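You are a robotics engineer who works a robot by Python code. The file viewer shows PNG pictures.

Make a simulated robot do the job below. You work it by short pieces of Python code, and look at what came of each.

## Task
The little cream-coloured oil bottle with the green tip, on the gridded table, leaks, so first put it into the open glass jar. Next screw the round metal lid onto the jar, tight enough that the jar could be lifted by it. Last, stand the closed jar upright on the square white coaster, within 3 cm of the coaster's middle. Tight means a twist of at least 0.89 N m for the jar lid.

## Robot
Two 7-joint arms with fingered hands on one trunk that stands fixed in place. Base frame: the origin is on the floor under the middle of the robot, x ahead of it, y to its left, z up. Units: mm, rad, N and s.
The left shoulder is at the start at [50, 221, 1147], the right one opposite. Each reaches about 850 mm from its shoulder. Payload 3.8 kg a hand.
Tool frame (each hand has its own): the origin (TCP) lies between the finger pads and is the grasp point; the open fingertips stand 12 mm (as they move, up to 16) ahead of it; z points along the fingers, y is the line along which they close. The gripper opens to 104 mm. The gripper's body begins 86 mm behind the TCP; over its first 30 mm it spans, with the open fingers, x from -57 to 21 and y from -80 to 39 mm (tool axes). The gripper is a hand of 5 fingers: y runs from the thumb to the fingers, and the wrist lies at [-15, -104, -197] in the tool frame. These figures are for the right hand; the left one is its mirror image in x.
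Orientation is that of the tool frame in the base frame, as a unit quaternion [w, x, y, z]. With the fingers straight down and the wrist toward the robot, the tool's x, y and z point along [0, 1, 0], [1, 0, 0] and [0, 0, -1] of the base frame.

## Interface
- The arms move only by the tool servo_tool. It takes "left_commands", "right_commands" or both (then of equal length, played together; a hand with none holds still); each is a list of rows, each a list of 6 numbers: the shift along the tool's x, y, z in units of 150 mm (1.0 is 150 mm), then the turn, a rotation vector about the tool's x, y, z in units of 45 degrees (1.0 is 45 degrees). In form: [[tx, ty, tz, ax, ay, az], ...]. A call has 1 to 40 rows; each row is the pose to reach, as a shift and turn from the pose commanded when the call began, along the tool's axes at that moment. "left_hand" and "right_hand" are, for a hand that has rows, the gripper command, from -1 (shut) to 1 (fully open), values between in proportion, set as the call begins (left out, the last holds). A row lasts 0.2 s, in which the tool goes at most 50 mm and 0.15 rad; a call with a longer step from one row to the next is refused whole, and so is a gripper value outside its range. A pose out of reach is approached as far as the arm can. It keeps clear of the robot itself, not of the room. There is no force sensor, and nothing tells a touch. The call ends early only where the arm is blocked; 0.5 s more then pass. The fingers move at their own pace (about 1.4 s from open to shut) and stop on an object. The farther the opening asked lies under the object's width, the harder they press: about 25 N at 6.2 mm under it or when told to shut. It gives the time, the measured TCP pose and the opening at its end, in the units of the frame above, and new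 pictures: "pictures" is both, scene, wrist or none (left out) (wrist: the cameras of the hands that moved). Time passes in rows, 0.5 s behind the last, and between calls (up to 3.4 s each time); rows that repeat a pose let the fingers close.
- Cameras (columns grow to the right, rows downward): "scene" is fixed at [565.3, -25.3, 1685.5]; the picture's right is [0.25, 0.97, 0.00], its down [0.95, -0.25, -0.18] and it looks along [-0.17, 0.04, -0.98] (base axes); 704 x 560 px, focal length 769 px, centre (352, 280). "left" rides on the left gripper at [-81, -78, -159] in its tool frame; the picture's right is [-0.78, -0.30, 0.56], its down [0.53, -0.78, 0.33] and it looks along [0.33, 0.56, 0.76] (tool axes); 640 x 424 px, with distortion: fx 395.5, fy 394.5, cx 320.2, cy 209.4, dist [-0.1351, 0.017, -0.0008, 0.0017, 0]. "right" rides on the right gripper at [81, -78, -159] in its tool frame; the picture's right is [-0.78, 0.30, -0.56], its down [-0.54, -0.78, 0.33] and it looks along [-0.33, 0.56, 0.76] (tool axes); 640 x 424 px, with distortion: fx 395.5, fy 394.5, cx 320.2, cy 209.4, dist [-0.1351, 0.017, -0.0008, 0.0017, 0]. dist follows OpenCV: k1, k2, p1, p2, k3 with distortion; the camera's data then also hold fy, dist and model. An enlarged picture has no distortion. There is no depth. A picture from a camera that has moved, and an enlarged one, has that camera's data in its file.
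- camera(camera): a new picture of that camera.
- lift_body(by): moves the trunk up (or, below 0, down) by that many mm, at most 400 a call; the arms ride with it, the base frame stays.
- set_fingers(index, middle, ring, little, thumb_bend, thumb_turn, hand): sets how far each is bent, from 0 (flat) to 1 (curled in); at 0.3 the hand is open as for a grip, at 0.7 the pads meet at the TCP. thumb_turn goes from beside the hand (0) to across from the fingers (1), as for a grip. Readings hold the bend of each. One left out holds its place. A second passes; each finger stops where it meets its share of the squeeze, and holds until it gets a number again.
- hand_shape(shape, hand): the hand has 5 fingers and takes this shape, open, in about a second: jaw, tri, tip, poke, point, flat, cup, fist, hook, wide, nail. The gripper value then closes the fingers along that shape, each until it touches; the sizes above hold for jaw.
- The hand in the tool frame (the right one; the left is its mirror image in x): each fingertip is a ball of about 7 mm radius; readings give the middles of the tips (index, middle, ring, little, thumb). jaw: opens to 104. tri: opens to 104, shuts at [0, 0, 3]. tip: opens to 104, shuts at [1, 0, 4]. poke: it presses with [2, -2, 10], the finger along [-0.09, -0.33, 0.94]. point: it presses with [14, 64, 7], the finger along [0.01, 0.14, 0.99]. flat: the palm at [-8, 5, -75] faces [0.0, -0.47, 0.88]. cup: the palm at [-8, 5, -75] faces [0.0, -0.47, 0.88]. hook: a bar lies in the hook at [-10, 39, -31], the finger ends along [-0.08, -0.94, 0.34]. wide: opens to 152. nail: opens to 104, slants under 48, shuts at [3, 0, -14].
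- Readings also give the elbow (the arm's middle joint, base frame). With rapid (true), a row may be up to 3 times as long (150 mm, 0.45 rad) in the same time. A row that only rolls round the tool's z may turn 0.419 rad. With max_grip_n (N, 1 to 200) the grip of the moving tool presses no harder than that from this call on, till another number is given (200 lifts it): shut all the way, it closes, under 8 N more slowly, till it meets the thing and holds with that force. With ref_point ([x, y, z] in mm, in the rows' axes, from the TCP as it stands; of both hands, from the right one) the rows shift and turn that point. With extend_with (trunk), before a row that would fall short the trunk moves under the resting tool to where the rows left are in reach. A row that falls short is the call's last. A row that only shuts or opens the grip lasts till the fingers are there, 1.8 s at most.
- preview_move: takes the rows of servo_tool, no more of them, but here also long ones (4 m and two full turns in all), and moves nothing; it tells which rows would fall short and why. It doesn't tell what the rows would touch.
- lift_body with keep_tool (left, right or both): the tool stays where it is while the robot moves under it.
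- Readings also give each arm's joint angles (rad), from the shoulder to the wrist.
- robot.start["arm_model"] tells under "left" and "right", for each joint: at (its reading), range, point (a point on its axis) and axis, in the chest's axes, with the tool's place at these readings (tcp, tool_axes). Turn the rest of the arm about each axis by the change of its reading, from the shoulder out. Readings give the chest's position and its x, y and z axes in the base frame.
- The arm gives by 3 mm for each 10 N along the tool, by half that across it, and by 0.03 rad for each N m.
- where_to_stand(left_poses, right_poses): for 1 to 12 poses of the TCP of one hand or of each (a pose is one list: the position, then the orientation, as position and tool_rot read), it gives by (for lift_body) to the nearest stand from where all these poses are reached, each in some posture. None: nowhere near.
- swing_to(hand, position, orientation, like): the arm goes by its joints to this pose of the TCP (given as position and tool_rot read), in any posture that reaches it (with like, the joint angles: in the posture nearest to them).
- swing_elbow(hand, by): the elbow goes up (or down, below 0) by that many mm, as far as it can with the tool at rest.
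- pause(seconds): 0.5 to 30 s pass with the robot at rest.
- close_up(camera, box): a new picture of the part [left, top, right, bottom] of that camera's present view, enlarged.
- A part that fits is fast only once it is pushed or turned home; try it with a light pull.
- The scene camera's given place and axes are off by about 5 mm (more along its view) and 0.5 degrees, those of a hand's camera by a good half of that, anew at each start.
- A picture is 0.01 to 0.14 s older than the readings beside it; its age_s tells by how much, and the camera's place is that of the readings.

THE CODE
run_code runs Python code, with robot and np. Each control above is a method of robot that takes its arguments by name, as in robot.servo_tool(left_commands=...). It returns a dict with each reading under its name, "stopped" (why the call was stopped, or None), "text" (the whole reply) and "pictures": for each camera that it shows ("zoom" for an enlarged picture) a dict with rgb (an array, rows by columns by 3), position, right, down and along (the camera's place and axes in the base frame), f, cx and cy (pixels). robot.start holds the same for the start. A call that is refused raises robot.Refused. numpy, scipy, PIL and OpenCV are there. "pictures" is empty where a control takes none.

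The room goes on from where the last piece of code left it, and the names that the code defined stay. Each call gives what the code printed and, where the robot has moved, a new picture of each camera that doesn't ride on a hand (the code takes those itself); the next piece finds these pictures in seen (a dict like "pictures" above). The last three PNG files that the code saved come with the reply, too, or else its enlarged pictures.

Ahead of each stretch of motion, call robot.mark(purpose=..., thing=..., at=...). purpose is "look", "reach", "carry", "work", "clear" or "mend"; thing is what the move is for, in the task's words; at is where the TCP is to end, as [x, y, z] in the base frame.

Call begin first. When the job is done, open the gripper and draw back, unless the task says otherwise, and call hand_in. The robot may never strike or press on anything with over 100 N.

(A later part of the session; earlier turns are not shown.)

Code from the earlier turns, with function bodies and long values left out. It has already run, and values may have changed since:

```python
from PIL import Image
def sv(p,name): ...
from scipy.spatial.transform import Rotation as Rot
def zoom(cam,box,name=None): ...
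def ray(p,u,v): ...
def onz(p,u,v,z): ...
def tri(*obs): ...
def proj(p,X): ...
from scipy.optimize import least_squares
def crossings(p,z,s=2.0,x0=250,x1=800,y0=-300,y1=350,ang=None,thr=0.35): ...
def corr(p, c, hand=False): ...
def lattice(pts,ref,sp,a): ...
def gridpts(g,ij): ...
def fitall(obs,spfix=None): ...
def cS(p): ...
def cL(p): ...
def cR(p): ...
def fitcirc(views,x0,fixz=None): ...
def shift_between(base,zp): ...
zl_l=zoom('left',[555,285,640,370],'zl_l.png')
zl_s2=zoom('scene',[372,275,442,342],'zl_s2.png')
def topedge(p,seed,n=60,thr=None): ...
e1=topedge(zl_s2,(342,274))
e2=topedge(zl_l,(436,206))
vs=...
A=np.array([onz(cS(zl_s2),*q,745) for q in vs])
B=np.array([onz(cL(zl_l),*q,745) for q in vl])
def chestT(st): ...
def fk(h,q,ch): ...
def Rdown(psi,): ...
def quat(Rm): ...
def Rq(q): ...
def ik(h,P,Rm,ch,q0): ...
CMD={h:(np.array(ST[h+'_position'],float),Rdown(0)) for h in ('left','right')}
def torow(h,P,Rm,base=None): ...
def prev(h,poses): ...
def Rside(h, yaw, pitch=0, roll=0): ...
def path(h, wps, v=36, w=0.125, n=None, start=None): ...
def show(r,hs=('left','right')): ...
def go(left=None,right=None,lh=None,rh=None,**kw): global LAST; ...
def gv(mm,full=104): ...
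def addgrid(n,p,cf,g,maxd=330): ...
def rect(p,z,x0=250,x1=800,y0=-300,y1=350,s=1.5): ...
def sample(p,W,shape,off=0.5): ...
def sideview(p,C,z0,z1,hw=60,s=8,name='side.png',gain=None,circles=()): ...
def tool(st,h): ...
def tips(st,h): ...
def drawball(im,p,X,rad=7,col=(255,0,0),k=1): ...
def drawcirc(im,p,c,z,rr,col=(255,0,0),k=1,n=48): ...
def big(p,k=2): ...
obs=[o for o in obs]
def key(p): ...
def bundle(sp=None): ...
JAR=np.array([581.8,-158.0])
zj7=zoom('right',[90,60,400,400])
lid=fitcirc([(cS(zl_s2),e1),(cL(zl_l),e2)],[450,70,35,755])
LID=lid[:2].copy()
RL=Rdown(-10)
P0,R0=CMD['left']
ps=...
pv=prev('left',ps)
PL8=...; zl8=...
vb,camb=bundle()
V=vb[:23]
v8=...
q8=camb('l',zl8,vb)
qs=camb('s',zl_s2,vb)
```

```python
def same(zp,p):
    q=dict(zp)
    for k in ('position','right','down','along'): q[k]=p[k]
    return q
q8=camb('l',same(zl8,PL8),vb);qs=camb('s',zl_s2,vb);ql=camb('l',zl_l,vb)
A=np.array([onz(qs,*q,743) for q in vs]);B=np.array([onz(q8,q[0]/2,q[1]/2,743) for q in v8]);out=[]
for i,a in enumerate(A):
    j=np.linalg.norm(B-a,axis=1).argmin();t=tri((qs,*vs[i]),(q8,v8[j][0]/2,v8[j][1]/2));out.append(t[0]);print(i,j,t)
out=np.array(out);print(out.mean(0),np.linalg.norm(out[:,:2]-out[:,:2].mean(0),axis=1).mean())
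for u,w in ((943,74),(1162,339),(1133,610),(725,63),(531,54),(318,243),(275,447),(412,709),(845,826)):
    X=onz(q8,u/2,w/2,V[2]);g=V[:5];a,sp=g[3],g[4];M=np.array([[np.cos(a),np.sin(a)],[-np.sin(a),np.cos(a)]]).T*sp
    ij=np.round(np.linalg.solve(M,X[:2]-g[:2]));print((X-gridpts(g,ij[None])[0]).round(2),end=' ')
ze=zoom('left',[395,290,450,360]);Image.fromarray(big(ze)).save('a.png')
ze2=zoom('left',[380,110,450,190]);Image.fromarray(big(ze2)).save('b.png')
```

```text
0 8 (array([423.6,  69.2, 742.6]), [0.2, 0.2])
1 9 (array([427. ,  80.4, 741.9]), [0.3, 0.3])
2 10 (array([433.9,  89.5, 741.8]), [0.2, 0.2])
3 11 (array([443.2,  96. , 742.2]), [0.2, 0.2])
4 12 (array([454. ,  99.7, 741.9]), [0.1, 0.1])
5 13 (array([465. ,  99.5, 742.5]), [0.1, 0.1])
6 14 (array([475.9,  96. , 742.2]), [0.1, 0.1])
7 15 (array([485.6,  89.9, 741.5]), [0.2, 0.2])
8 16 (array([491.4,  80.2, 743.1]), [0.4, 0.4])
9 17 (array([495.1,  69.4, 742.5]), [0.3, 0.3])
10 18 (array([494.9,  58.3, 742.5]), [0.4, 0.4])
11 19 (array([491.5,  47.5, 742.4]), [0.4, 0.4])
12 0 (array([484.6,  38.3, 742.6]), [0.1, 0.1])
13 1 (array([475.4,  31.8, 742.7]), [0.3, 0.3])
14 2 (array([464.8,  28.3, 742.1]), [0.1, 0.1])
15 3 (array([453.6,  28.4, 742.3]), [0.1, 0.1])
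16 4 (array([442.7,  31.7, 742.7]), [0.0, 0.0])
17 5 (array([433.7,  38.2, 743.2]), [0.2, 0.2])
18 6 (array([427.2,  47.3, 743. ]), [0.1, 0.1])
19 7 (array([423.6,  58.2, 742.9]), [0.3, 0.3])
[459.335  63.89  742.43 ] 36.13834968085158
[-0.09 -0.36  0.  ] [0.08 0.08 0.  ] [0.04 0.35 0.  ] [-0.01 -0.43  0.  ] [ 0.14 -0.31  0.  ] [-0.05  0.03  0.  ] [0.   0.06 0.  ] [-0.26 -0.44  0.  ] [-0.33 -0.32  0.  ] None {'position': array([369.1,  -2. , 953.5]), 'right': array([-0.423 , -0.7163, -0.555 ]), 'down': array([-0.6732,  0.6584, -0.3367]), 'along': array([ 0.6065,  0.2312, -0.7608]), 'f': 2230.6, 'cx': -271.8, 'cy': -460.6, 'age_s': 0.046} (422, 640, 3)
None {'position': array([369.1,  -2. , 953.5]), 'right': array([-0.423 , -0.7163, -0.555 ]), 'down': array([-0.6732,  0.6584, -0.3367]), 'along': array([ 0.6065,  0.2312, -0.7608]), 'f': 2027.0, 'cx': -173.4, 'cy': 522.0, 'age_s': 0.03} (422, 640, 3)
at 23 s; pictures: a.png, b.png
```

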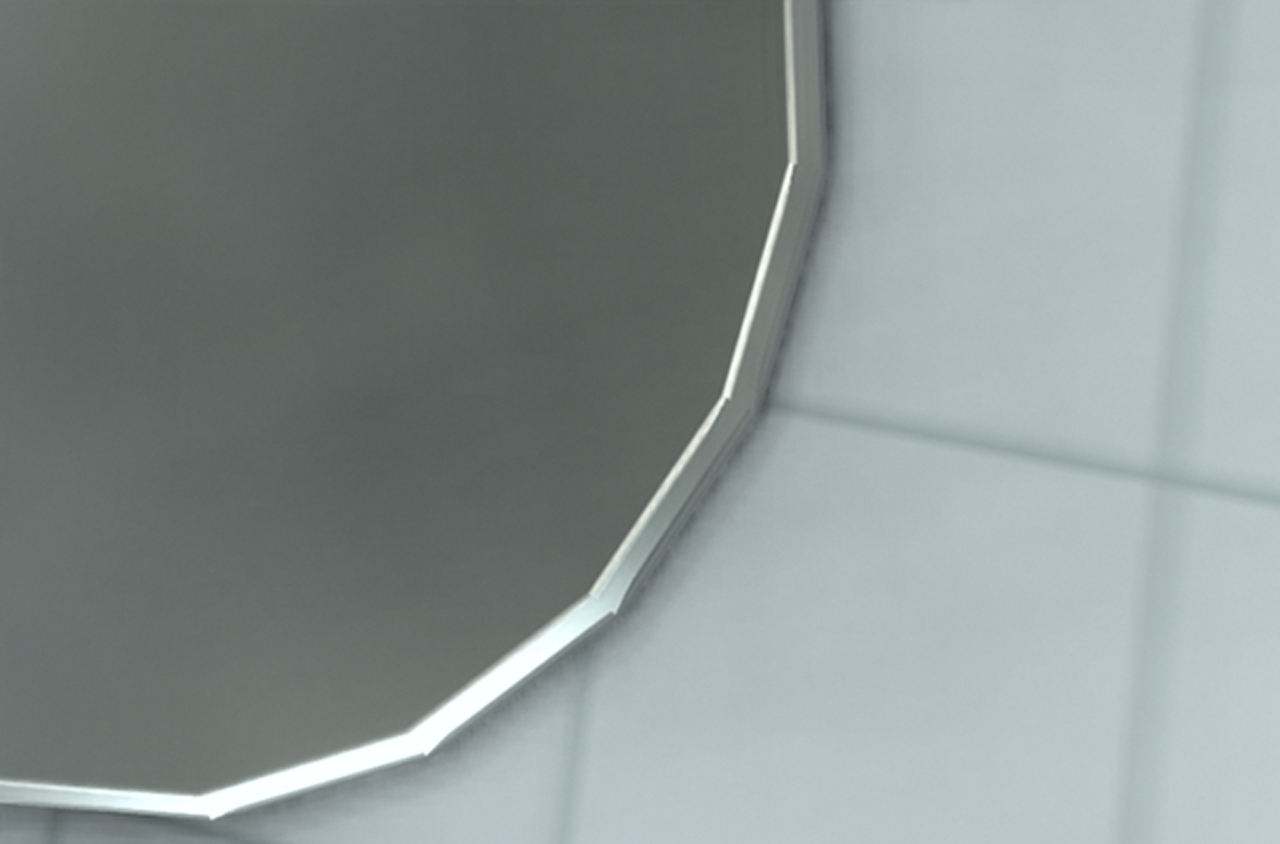

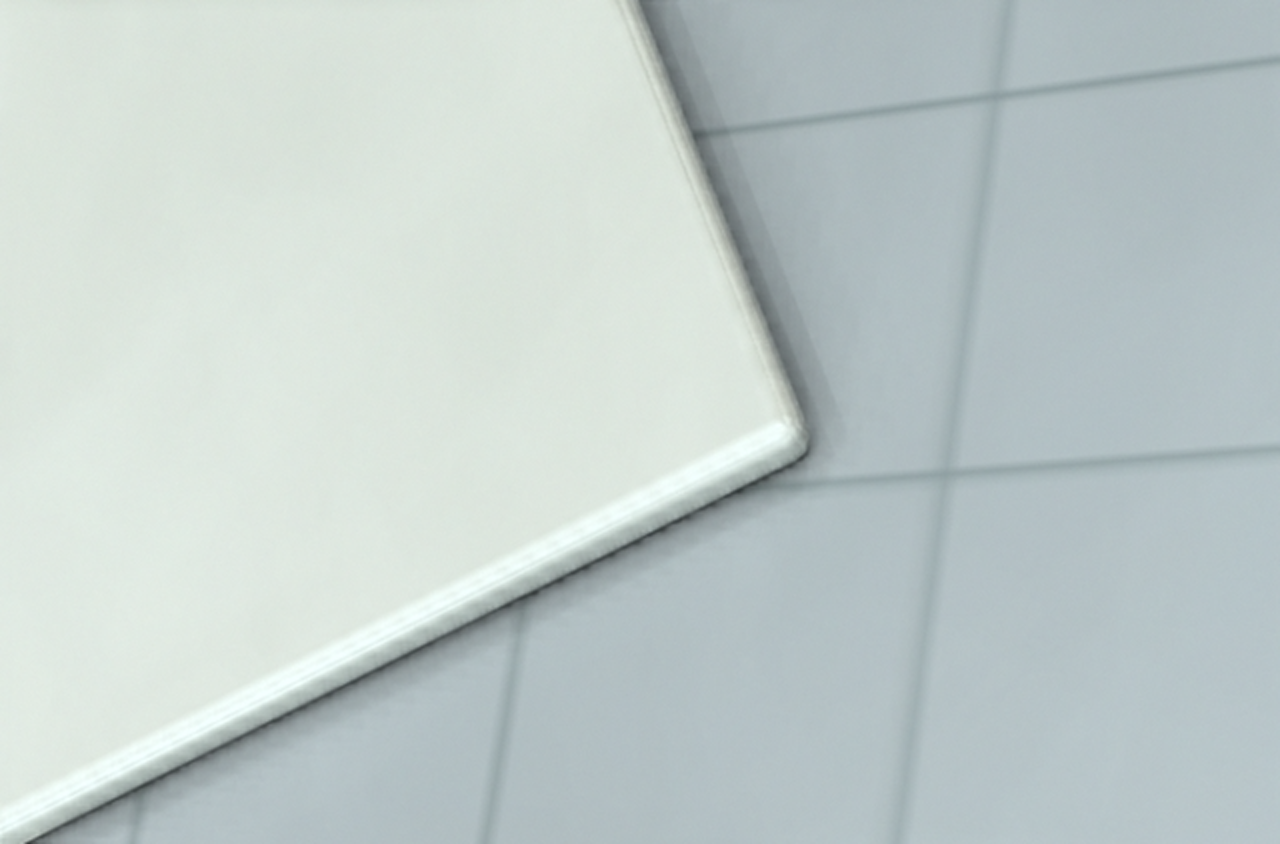

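```python
LID=np.array([459.3,63.9]);T=np.array([458.5,63.9])
robot.mark(purpose='reach',thing='round metal lid',at=[459.3,63.9,750.0])
r=go(left=[(np.r_[T,z],RL) for z in (789,777,765,757,753,750.5,749.3)],lh=gv(80),pictures='wrist');ST9=r
zl9=zoom('left',[230,150,450,424]);im=big(zl9)
for X in tips(ST9,'left')[[0,1,4]]: drawball(im,cL(zl9),X,k=2)
drawcirc(im,cL(zl9),LID,742.4,36.1,k=2,col=(0,0,255))
Image.fromarray(im).save('a.png');print(tips(ST9,'left').round(1))
```

```text
t 25.4 stopped None
left pos [460.1  65.  751.7] err [1.6 1.1 2.4] rot err(base) [ 0.0005 -0.01    0.0032] grip 78.3
   bend [0.39, 0.39, 0.95, 0.96, 0.4, 0.98] tips [[-8.9, 46.4, 4.3], [9.7, 47.3, 3.2], [24.9, -6.9, -56.0], [35.9, -8.4, -61.5], [0.5, -47.3, 3.2]]
   q [0.901, 0.724, -1.314, 1.993, 0.316, -1.22, 1.152] elbow [218.4, 393.9, 977.5]
right pos [ 586.9 -149.3  794.7] err [ 0.2  0.2 -1. ] rot err(base) [-0.0063 -0.0016 -0.0001] grip 70.2
   bend [0.44, 0.44, 0.42, 0.46, 0.42, 0.99] tips [[5.8, 40.2, 4.4], [-11.4, 40.5, 4.2], [-26.7, 42.5, 0.7], [-43.6, 41.5, -12.2], [-0.4, -43.4, 3.5]]
   q [0.127, 0.318, -0.164, 1.56, 1.599, -0.248, 0.148] elbow [77.2, -306.6, 868.5]
chest [9.8, 0.8, 1150.6]
None {'position': array([368.8,  -2.5, 909. ]), 'right': array([-0.418 , -0.7153, -0.56  ]), 'down': array([-0.6711,  0.6586, -0.3403]), 'along': array([ 0.6122,  0.2335, -0.7554]), 'f': 578.2, 'cx': 289.2, 'cy': 88.4, 'age_s': 0.03} (422, 640, 3)
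[[504.3  48.3 747.8]
 [508.4  66.5 749. ]
 [457.   90.7 807.7]
 [457.3 101.8 813.2]
 [413.6  73.6 748. ]]
at 25 s; pictures: scene, a.png
```

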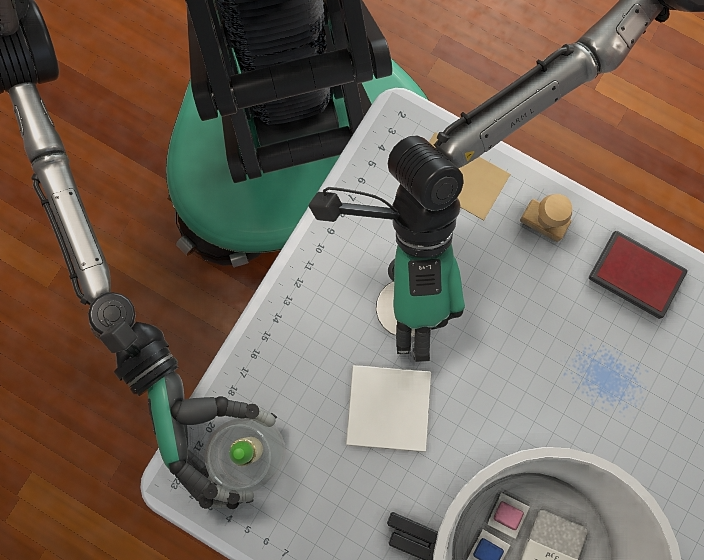

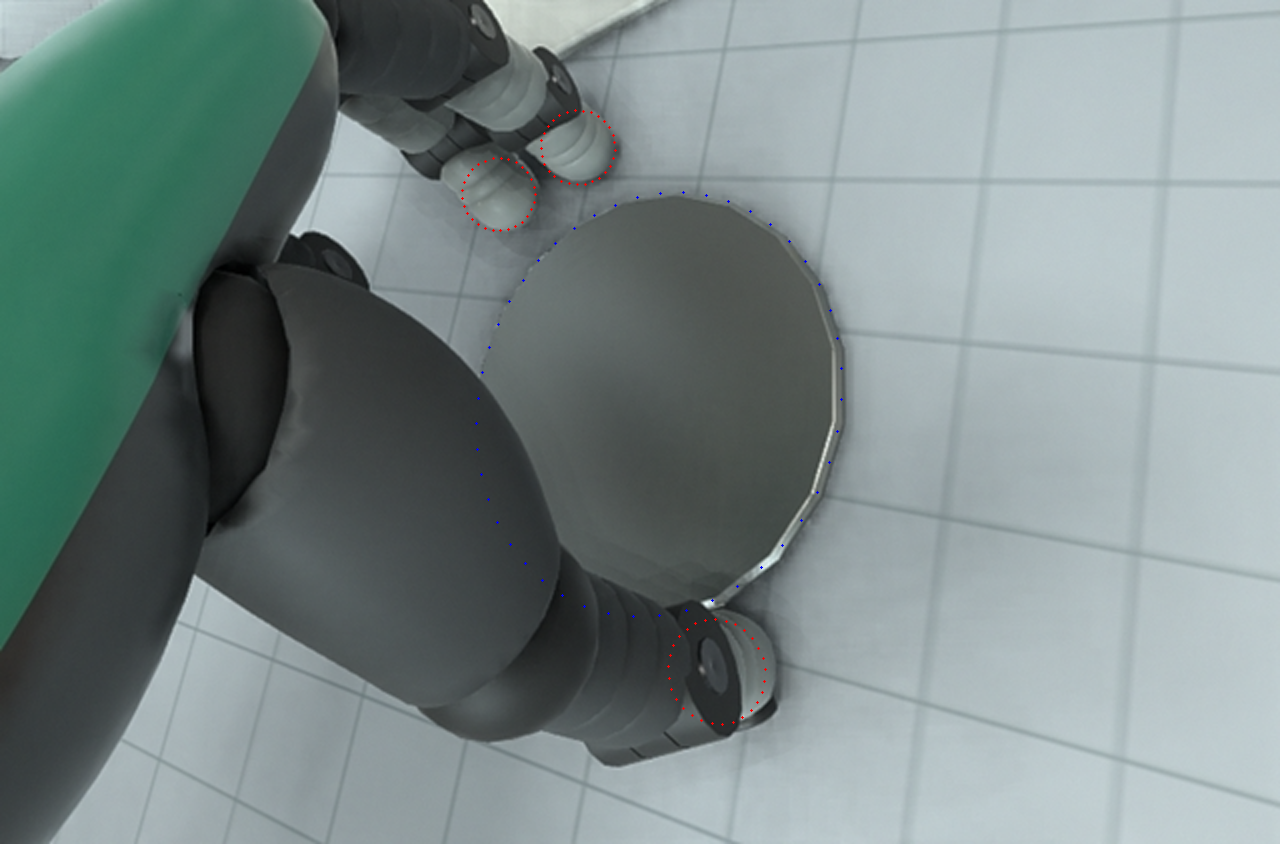

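```python
r=go(left=[CMD['left']],lh=-1,max_grip_n=10,pictures='wrist');ST10=r
zl10=zoom('left',[230,150,450,424]);im=big(zl10)
for X in tips(ST10,'left')[[0,1,4]]: drawball(im,cL(zl10),X,k=2)
drawcirc(im,cL(zl10),LID,742.4,36.1,k=2,col=(0,0,255))
Image.fromarray(im).save('a.png');print(tips(ST10,'left').round(1))
```

```text
t 26.2 stopped None
left pos [460.1  63.7 750.9] err [ 1.6 -0.2  1.6] rot err(base) [-0.0018 -0.0041  0.0004] grip 65.1
   bend [0.46, 0.44, 0.95, 0.96, 0.45, 0.99] tips [[-9.5, 39.1, 4.1], [8.4, 41.1, 2.6], [24.9, -6.9, -56.0], [35.9, -8.4, -61.5], [0.3, -41.6, 3.1]]
   q [0.901, 0.724, -1.312, 1.993, 0.323, -1.218, 1.15] elbow [221.0, 394.6, 981.1]
right pos [ 586.7 -149.3  794.4] err [ 0.   0.2 -1.3] rot err(base) [-0.0052  0.0023 -0.0004] grip 69.7
   bend [0.44, 0.44, 0.42, 0.46, 0.42, 0.99] tips [[6.7, 40.4, 4.6], [-10.8, 42.0, 4.4], [-26.7, 42.5, 0.7], [-43.5, 40.8, -12.0], [-0.4, -43.4, 3.5]]
   q [0.127, 0.318, -0.166, 1.56, 1.595, -0.246, 0.154] elbow [77.2, -306.6, 868.5]
chest [9.7, 0.7, 1150.6]
None {'position': array([368.2,  -3.8, 909.9]), 'right': array([-0.4218, -0.7137, -0.5593]), 'down': array([-0.6712,  0.6605, -0.3364]), 'along': array([ 0.6096,  0.2335, -0.7576]), 'f': 578.2, 'cx': 289.2, 'cy': 88.4, 'age_s': 0.016} (422, 640, 3)
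[[497.   47.6 747. ]
 [502.   64.8 748.5]
 [457.4  89.5 806.8]
 [457.8 100.6 812.3]
 [419.2  71.2 747.6]]
at 26 s; pictures: scene, a.png
```

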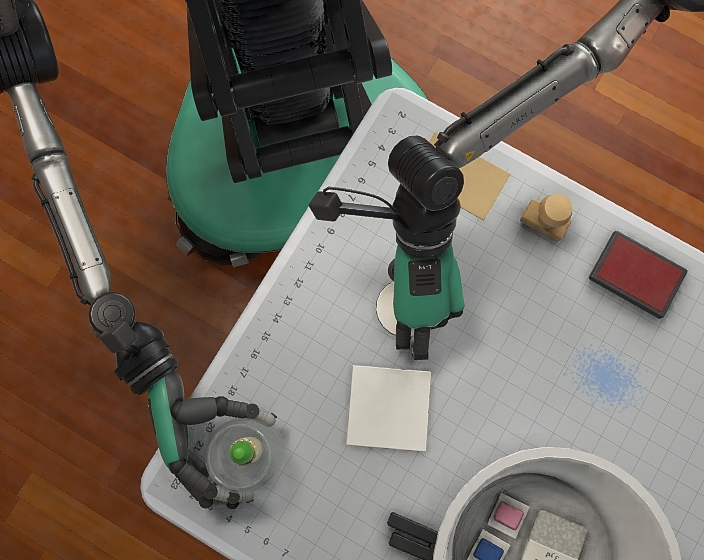

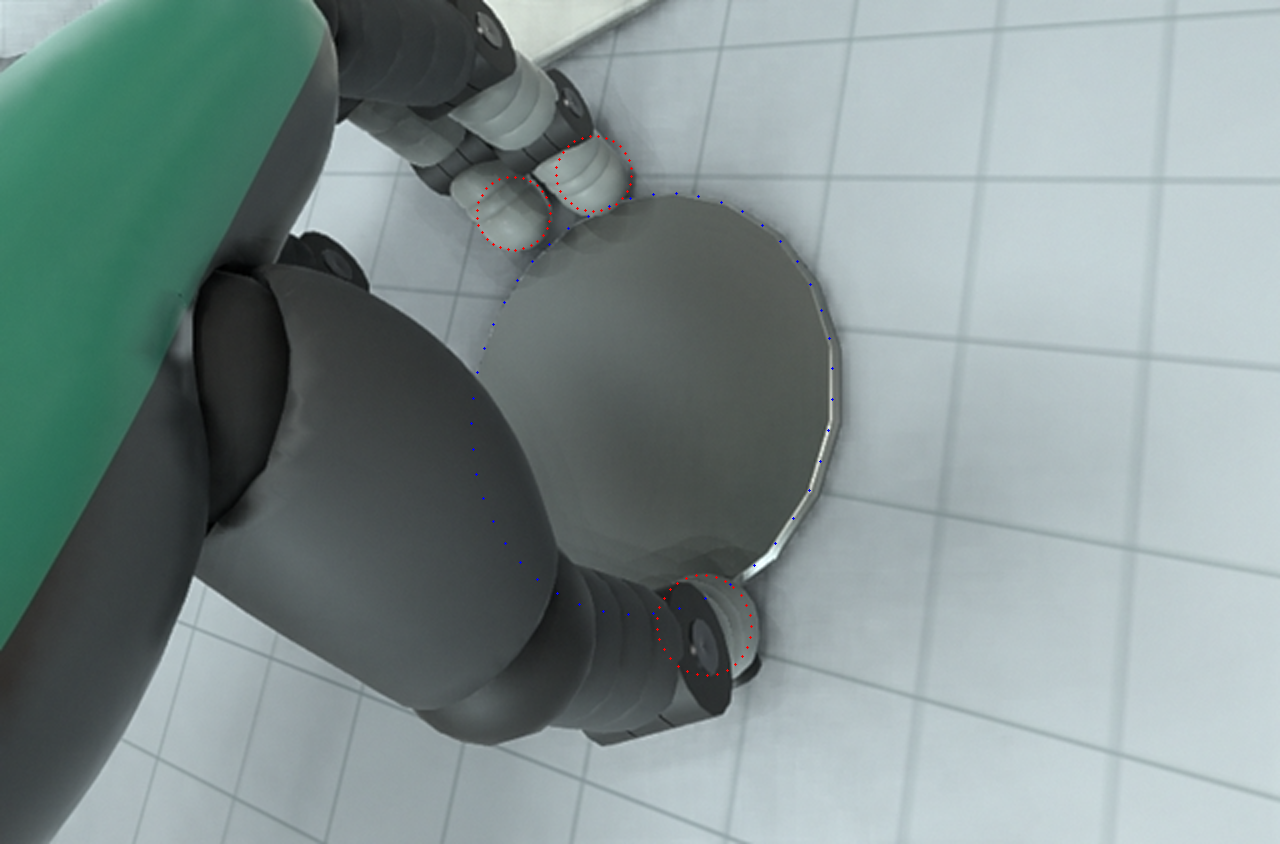

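```python
robot.mark(purpose='carry',thing='round metal lid onto the jar',at=[581.7,-158.1,852.0])
r=go(left=[(np.r_[T,z],RL) for z in (751,753,756,760,764,767)],pictures='wrist');ST11=r
zl11=zoom('left',[230,150,450,424]);im=big(zl11)
drawcirc(im,cL(zl11),LID,742.4,36.1,k=2,col=(0,0,255))
Image.fromarray(im).save('a.png');print(tips(ST11,'left').round(1))
```

```text
t 27.9 stopped None
left pos [459.7  64.1 766.3] err [ 1.2  0.2 -0.7] rot err(base) [-0.0031 -0.0026  0.0032] grip 51.7
   bend [0.52, 0.47, 1.0, 1.0, 0.51, 1.0] tips [[-9.0, 30.6, 3.8], [7.9, 37.1, 4.3], [24.3, -4.7, -63.8], [35.7, -6.4, -69.8], [-0.8, -33.4, 3.2]]
   q [0.937, 0.737, -1.318, 2.026, 0.358, -1.248, 1.154] elbow [226.5, 392.8, 986.2]
right pos [ 587.  -149.4  794.4] err [ 0.3  0.1 -1.3] rot err(base) [-0.0034  0.0016 -0.0024] grip 69.4
   bend [0.44, 0.44, 0.42, 0.46, 0.42, 0.99] tips [[6.7, 40.4, 4.6], [-11.3, 40.8, 4.0], [-26.8, 43.7, 0.5], [-43.5, 40.8, -12.0], [-0.4, -43.4, 3.5]]
   q [0.127, 0.319, -0.166, 1.562, 1.593, -0.244, 0.157] elbow [77.2, -306.6, 868.5]
chest [10.1, 0.8, 1150.6]
None {'position': array([369.2,  -4.3, 924.8]), 'right': array([-0.423, -0.714, -0.558]), 'down': array([-0.6718,  0.6603, -0.3357]), 'along': array([ 0.608 ,  0.2328, -0.7589]), 'f': 578.2, 'cx': 289.2, 'cy': 88.4, 'age_s': 0.038} (422, 640, 3)
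[[488.3  50.  762.6]
 [497.6  65.5 762.1]
 [459.   89.  830. ]
 [459.3 100.6 836. ]
 [426.7  69.  763. ]]
at 28 s; pictures: scene, a.png
```

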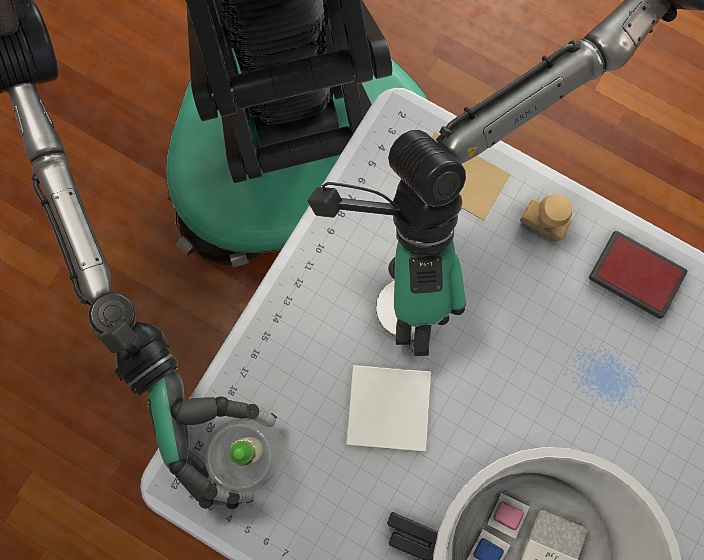

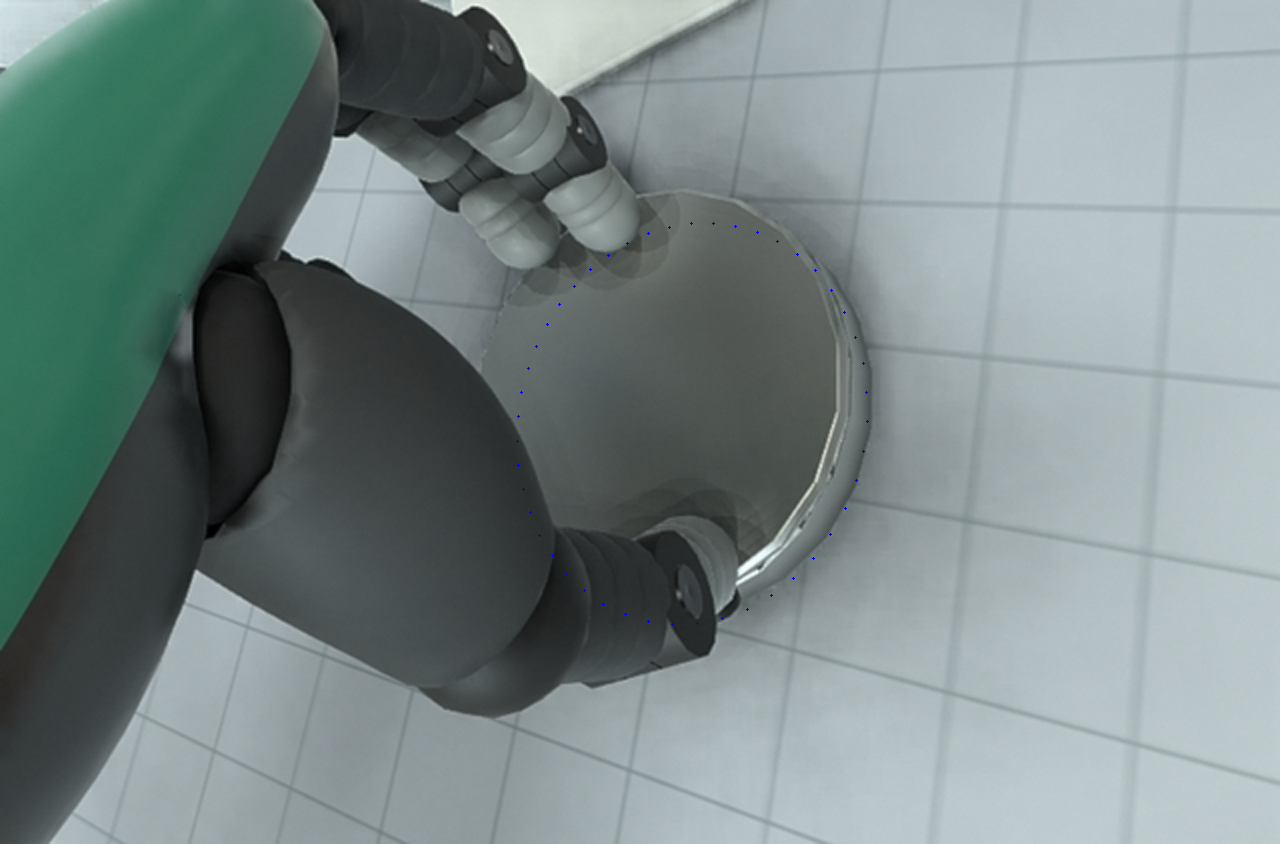

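```python
rr=robot.camera(camera='scene');show(rr,['left']) if 'left_position' in rr else None
ze=zoom('left',[330,215,450,375]);Image.fromarray(big(ze)).save('a.png')
zs11=zoom('scene',[360,265,460,365]);im=big(zs11);drawcirc(im,cS(zs11),LID,742.4,36.1,k=2,col=(0,0,255));drawcirc(im,cS(zs11),LID,755,36.1,k=2,col=(255,0,0));Image.fromarray(im).save('b.png')
ze2=zoom('left',[280,200,380,290]);Image.fromarray(big(ze2)).save('c.png')
```

```text
None {'position': array([369.2,  -4.3, 924.8]), 'right': array([-0.423, -0.714, -0.558]), 'down': array([-0.6718,  0.6603, -0.3357]), 'along': array([ 0.608 ,  0.2328, -0.7589]), 'f': 998.1, 'cx': 137.3, 'cy': -14.2, 'age_s': 0.038} (422, 640, 3)
None {'position': array([ 565.3,  -25.3, 1685.5]), 'right': array([0.254 , 0.9672, 0.    ]), 'down': array([ 0.9522, -0.2501, -0.1752]), 'along': array([-0.1695,  0.0445, -0.9845]), 'f': 4308.0, 'cx': 27.2, 'cy': 84.0, 'age_s': 0.099} (560, 704, 3)
None {'position': array([369.2,  -4.3, 924.8]), 'right': array([-0.423, -0.714, -0.558]), 'down': array([-0.6718,  0.6603, -0.3357]), 'along': array([ 0.608 ,  0.2328, -0.7589]), 'f': 1835.4, 'cx': 274.3, 'cy': 43.9, 'age_s': 0.038} (422, 640, 3)
at 28 s; pictures: a.png, b.png, c.png
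```

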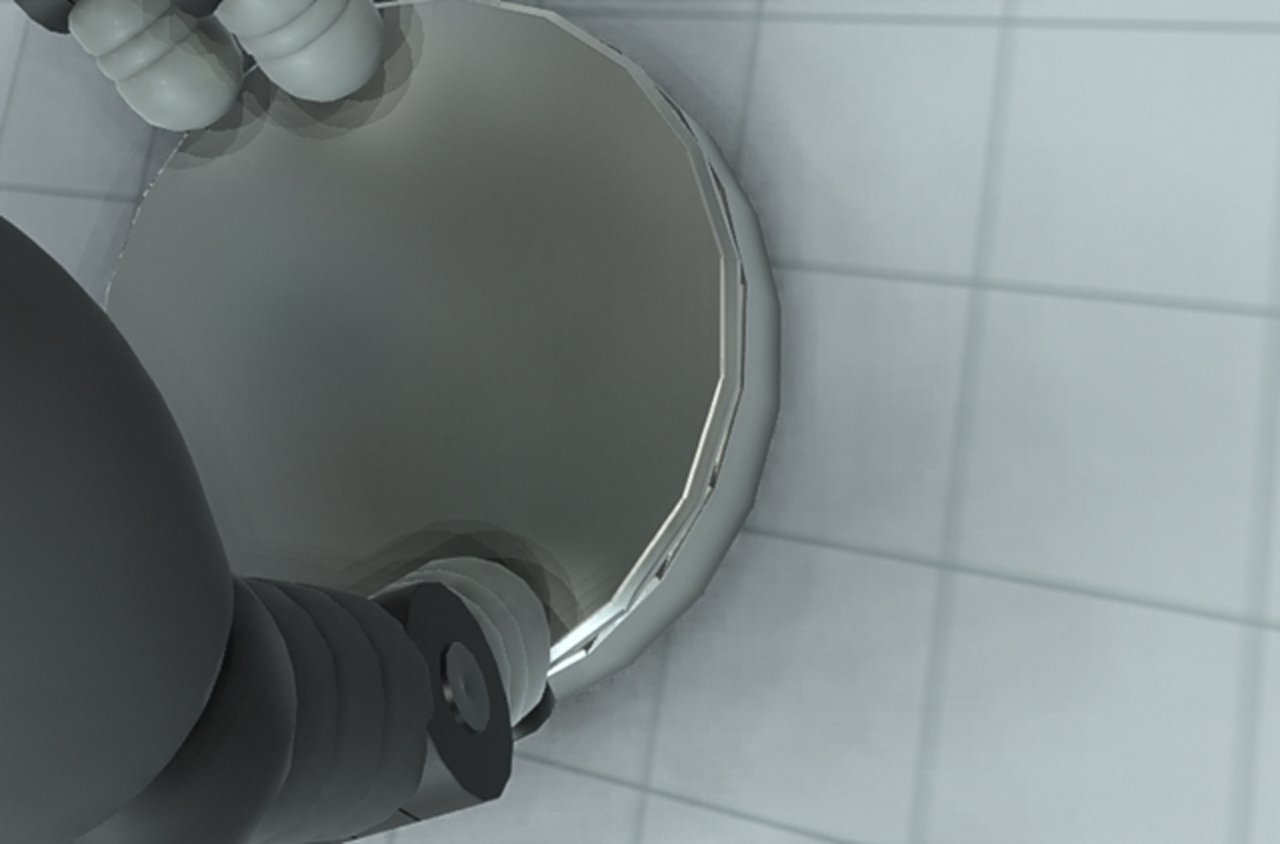

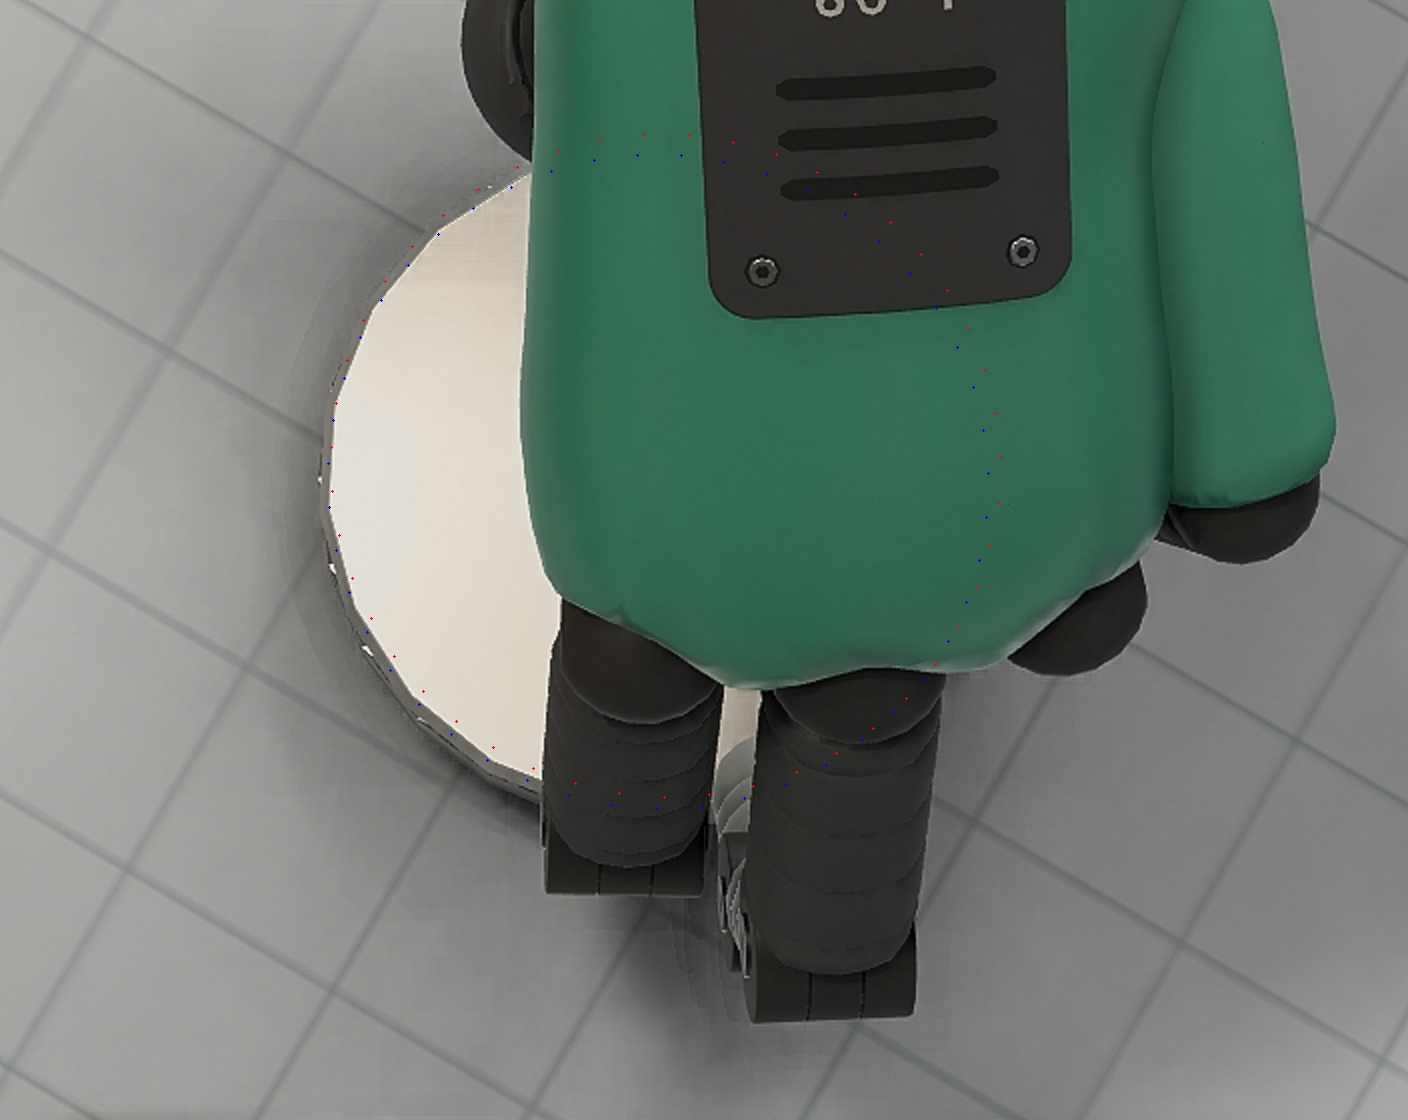

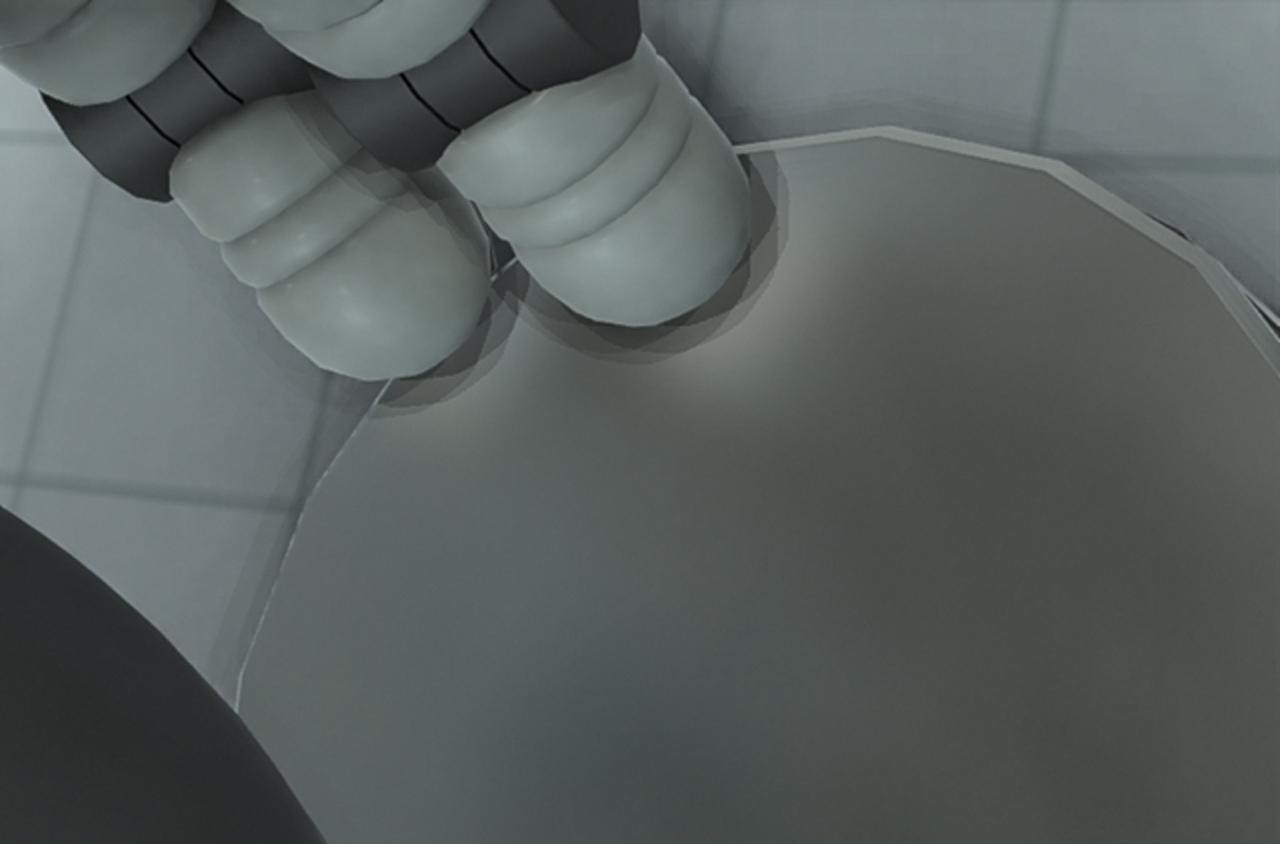

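```python
h2=lambda L:[(u/2,w/2) for u,w in L]
ta=h2([(722,257),(721,376),(686,497),(612,601),(688,150),(625,66),(544,16)]);tc=h2([(882,138),(1046,171),(1196,265),(243,680),(307,500)])
ts=h2([(437,231),(371,313),(335,406),(330,509),(355,609),(412,696),(491,762)])
top=fitcirc([(cL(ze),ta),(cL(ze2),tc),(cS(zs11),ts)],[459,64,36,755])
ba=h2([(779,310),(779,407),(752,510),(703,598),(634,664),(757,213)])
for z in (738,740,742,744,746): print(z,[round(float(np.linalg.norm(onz(cL(ze),u,w,z)[:2]-top[:2])),1) for u,w in ba])
for u,w in ((981,285),(947,569),(1006,20),(1244,622),(645,786)):
    X=onz(cL(ze),u/2,w/2,V[2]);ij=np.round(np.linalg.solve(M,X[:2]-g[:2]));print((X-gridpts(g,ij[None])[0]).round(2),end=' ')
print(rr['text'])
```

```text
[460.9  62.9  36.3 755.5] rms 0.36
738 [35.5, 35.4, 35.4, 35.6, 35.5, 36.1]
740 [36.2, 36.2, 36.2, 36.3, 36.1, 36.6]
742 [36.9, 37.0, 37.0, 37.0, 36.7, 37.1]
744 [37.6, 37.8, 37.8, 37.8, 37.3, 37.7]
746 [38.3, 38.6, 38.6, 38.6, 37.9, 38.2]
[ 0.93 -0.57  0.  ] [ 0.86 -0.17  0.  ] [ 1.51 -0.58  0.  ] [1.77 0.6  0.  ] [ 1.52 -0.95  0.  ] taken
at 28 s; pictures: none, as the robot has not moved
```

```python
JAR=np.array([581.7,-158.1])
def lid_in_tool(zp,pts,st):
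    q=cL(zp);P,Rm=tool(st,'left')
    print('cam in tool',Rm.T@(np.array(zp['position'])-P))
lid_in_tool(ze,ta,ST11)
f=fitcirc([(cL(ze),ta),(cL(ze2),tc)],[459,64,36,755.5],755.5)
Mc=np.array([ze['right'],ze['down'],ze['along']]).T
Mt=np.array([[-0.78,-0.30,0.56],[0.53,-0.78,0.33],[0.33,0.56,0.76]]).T
P,Rm=tool(ST11,'left');off=Rm.T@(np.r_[f[:2],755.5]-P);print('lid in tool',off)
RS=Rdown(22)
Th=np.r_[JAR,0]-RS@np.r_[off[:2],0]-[0.6,-0.6,0]
ps=path('left',[(np.array([463,58,800.]),Rdown(-8)),(np.array([495,0,868.]),Rdown(2)),(np.array([545,-90,886.]),Rdown(13)),(np.r_[Th[:2],878],RS)],v=19)
print(len(ps),Th);pv=prev('left',ps+[(np.r_[Th[:2],850],RS)])
if 'every row' in pv['text']:
    r=go(left=ps,pictures='wrist');ST12=r
    PL12=r['pictures']['left'];sv(PL12,'left.png')
    zj12=zoom('right',[90,60,400,400])
    sideview(cR(zj12),JAR,800,910,s=9,name='side.png',gain=(20,1.4),circles=[(JAR[0],JAR[1],844.4,33.5)])
    zl12=zoom('left',[230,150,490,424]);Image.fromarray(big(zl12)).save('a.png')
```

```text
cam in tool [ -83.23671378  -77.02797198 -158.52255679]
[460.9  62.7  36.4 755.5] rms 0.27
lid in tool [-1.11853486  1.41417174 10.80729543]
19 [ 579.36979226 -156.9926706     0.        ]
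every row is in reach
left fingertips at the last pose, as now bent (base frame): [[611.0, -154.0, 846.0], [611.0, -136.0, 846.0], [566.0, -136.0, 914.0], [560.0, -125.0, 920.0], [549.0, -170.0, 847.0]]
t 32.2 stopped None
left pos [ 578.7 -157.9  878.6] err [-0.7 -0.9  0.6] rot err(base) [ 0.005  -0.0034 -0.0025] grip 51.3
   bend [0.52, 0.47, 1.0, 1.0, 0.51, 1.0] tips [[-9.0, 30.6, 3.8], [7.9, 37.1, 4.3], [24.9, -4.8, -64.5], [35.7, -6.4, -69.8], [-0.8, -33.4, 3.2]]
   q [1.456, -0.318, -1.422, 0.834, 0.588, -1.541, 1.522] elbow [311.7, 102.8, 1084.3]
right pos [ 587.3 -149.7  794.3] err [ 0.6 -0.2 -1.4] rot err(base) [-0.0019 -0.0008 -0.0022] grip 66.8
   bend [0.45, 0.44, 0.43, 0.46, 0.45, 0.99] tips [[6.7, 40.4, 4.6], [-9.9, 41.6, 3.3], [-28.6, 42.4, -0.2], [-43.5, 40.8, -12.0], [-0.2, -44.1, 2.1]]
   q [0.127, 0.316, -0.164, 1.557, 1.602, -0.25, 0.143] elbow [74.0, -306.8, 866.4]
chest [11.1, 0.7, 1152.4]
None {'position': array([ 448.4, -233.3,  902.5]), 'right': array([-0.086 , -0.742 , -0.6648]), 'down': array([-0.5542,  0.5902, -0.5869]), 'along': array([ 0.8279,  0.318 , -0.462 ]), 'f': 450.2, 'cx': 416.7, 'cy': 183.4, 'age_s': 0.019} (422, 640, 3)
None {'position': array([ 535.6, -263.1, 1037. ]), 'right': array([ 0.0153, -0.8284, -0.5599]), 'down': array([-0.9184,  0.2098, -0.3354]), 'along': array([ 0.3953,  0.5193, -0.7576]), 'f': 571.4, 'cx': 257.3, 'cy': 88.2, 'age_s': 0.036} (422, 640, 3)
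at 32 s; pictures: scene, left.png, side.png, a.png
```

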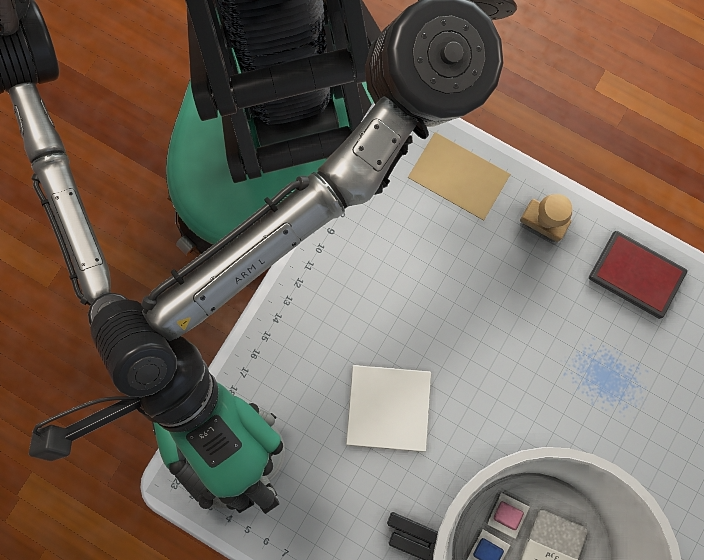

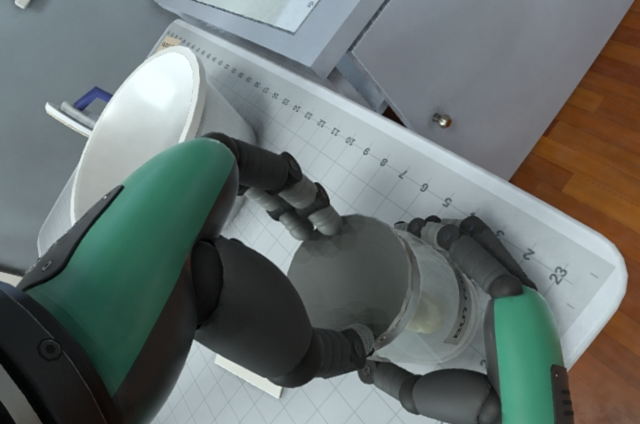

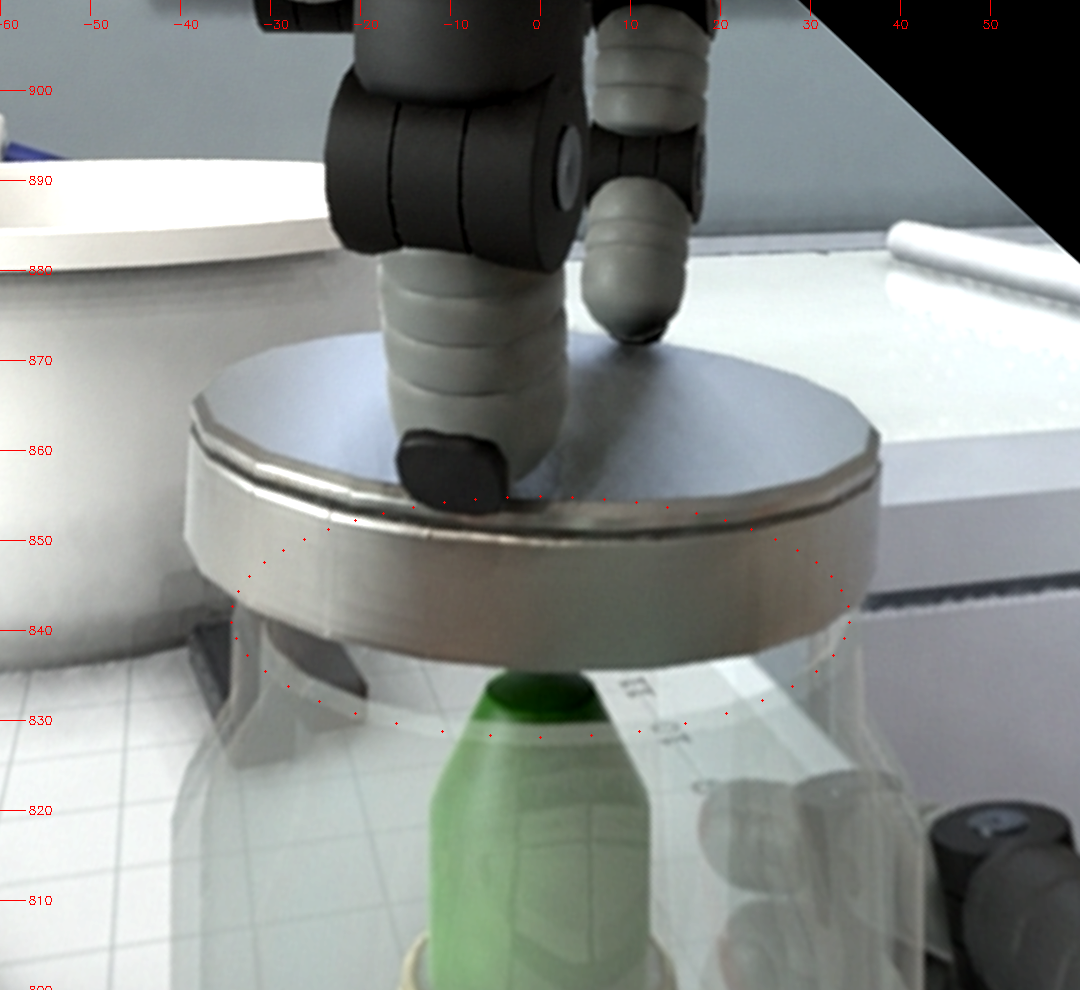

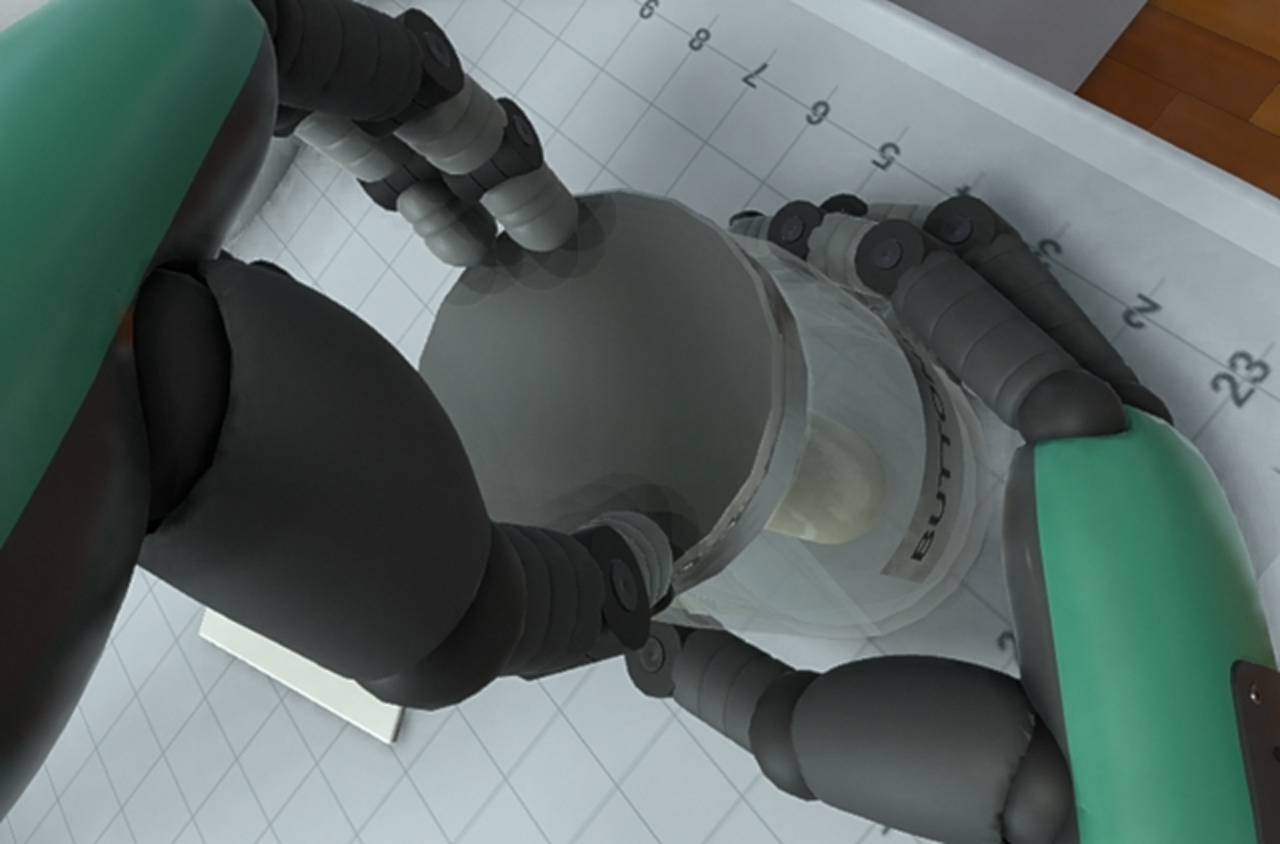

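```python
def side2px(p,C,z1,hw,s,pts):
    d=np.r_[C,0]-np.r_[p['position'][:2],0];d/=np.linalg.norm(d);e=np.array([d[1],-d[0],0])
    return [tuple(proj(p,np.r_[C,0]+(x/s-hw)*e+[0,0,z1-y/s])[0]) for x,y in pts]
def fitdisc(items,x0,fix=None):
    # items: (pic, pts, dz below top, radius); params: centre xyz, tilt about x, y
    def res(v):
        Rm=Rot.from_rotvec([v[3],v[4],0]).as_matrix();n=Rm[:,2];o=[]
        for p,pts,dz,rad in items:
            dz=v[5] if dz is None else dz; rad=v[6] if rad is None else rad
            c=v[:3]-n*dz
            for u,w in pts:
                a,d=ray(p,u,w);t=((c-a)@n)/(d@n);X=a+t*d;e=X-c;r_=np.linalg.norm(e)
                tang=np.cross(n,e/r_);k=np.cross(tang,d);k/=np.linalg.norm(k)
                o.append((r_-rad)*abs(k@(e/r_)))
        o+=[(v[5]-13)*0.05,(v[6]-37.3)*0.2]
        for i,val in (fix or {}).items(): o.append((v[i]-val)*(1000 if i in(3,4) else 10))
        return o
    r=least_squares(res,np.r_[x0,0,0,13,37.3]);print(r.x[:3].round(1),'tilt deg',np.degrees(r.x[3:5]).round(2),r.x[5:].round(1),'rms',np.sqrt(np.mean(r.fun**2)).round(2));return r.x
qr=cR(zj12);s2=lambda pts:side2px(qr,JAR,910,60,9,pts)
topR=s2([(203,396),(214,380),(248,354),(310,336),(370,332),(580,335),(690,346),(770,365),(836,394),(869,428),(862,452),(826,478),(760,493),(680,498),(600,500),(520,497),(390,484),(330,474),(268,456),(215,428)])
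botR=s2([(185,535),(200,572),(240,600),(285,625),(335,640),(420,657),(520,668),(600,669),(700,663),(780,646),(835,620),(866,596)])
topL=[(u/2,w/2) for u,w in [(620,192),(671,202),(716,232),(751,278),(771,336),(772,405),(755,468),(719,523),(421,364),(436,308)]]
lidf=fitdisc([(qr,topR,0,35.9),(qr,botR,None,None),(cL(zl12),topL,0,36.1)],[581,-158,866])
lidr=fitdisc([(qr,topR,0,35.9),(qr,botR,None,None)],[581,-158,866])
lidl=fitdisc([(cL(zl12),topL,0,36.1)],[581,-158,866],fix={2:lidr[2],3:lidr[3],4:lidr[4]})
sideview(qr,JAR,805,860,hw=45,s=14,name='side.png',gain=(110,3),circles=[(JAR[0],JAR[1],844.4,33.5)])
```

```text
[ 580.1 -157.8  866.4] tilt deg [2.84 1.14] [13.9 36.8] rms 0.47
[ 580.4 -158.4  866.4] tilt deg [2.91 1.06] [13.8 37.1] rms 0.2
[ 579.4 -157.   866.4] tilt deg [2.9  1.06] [13.  37.3] rms 0.19
at 32 s; pictures: side.png
```

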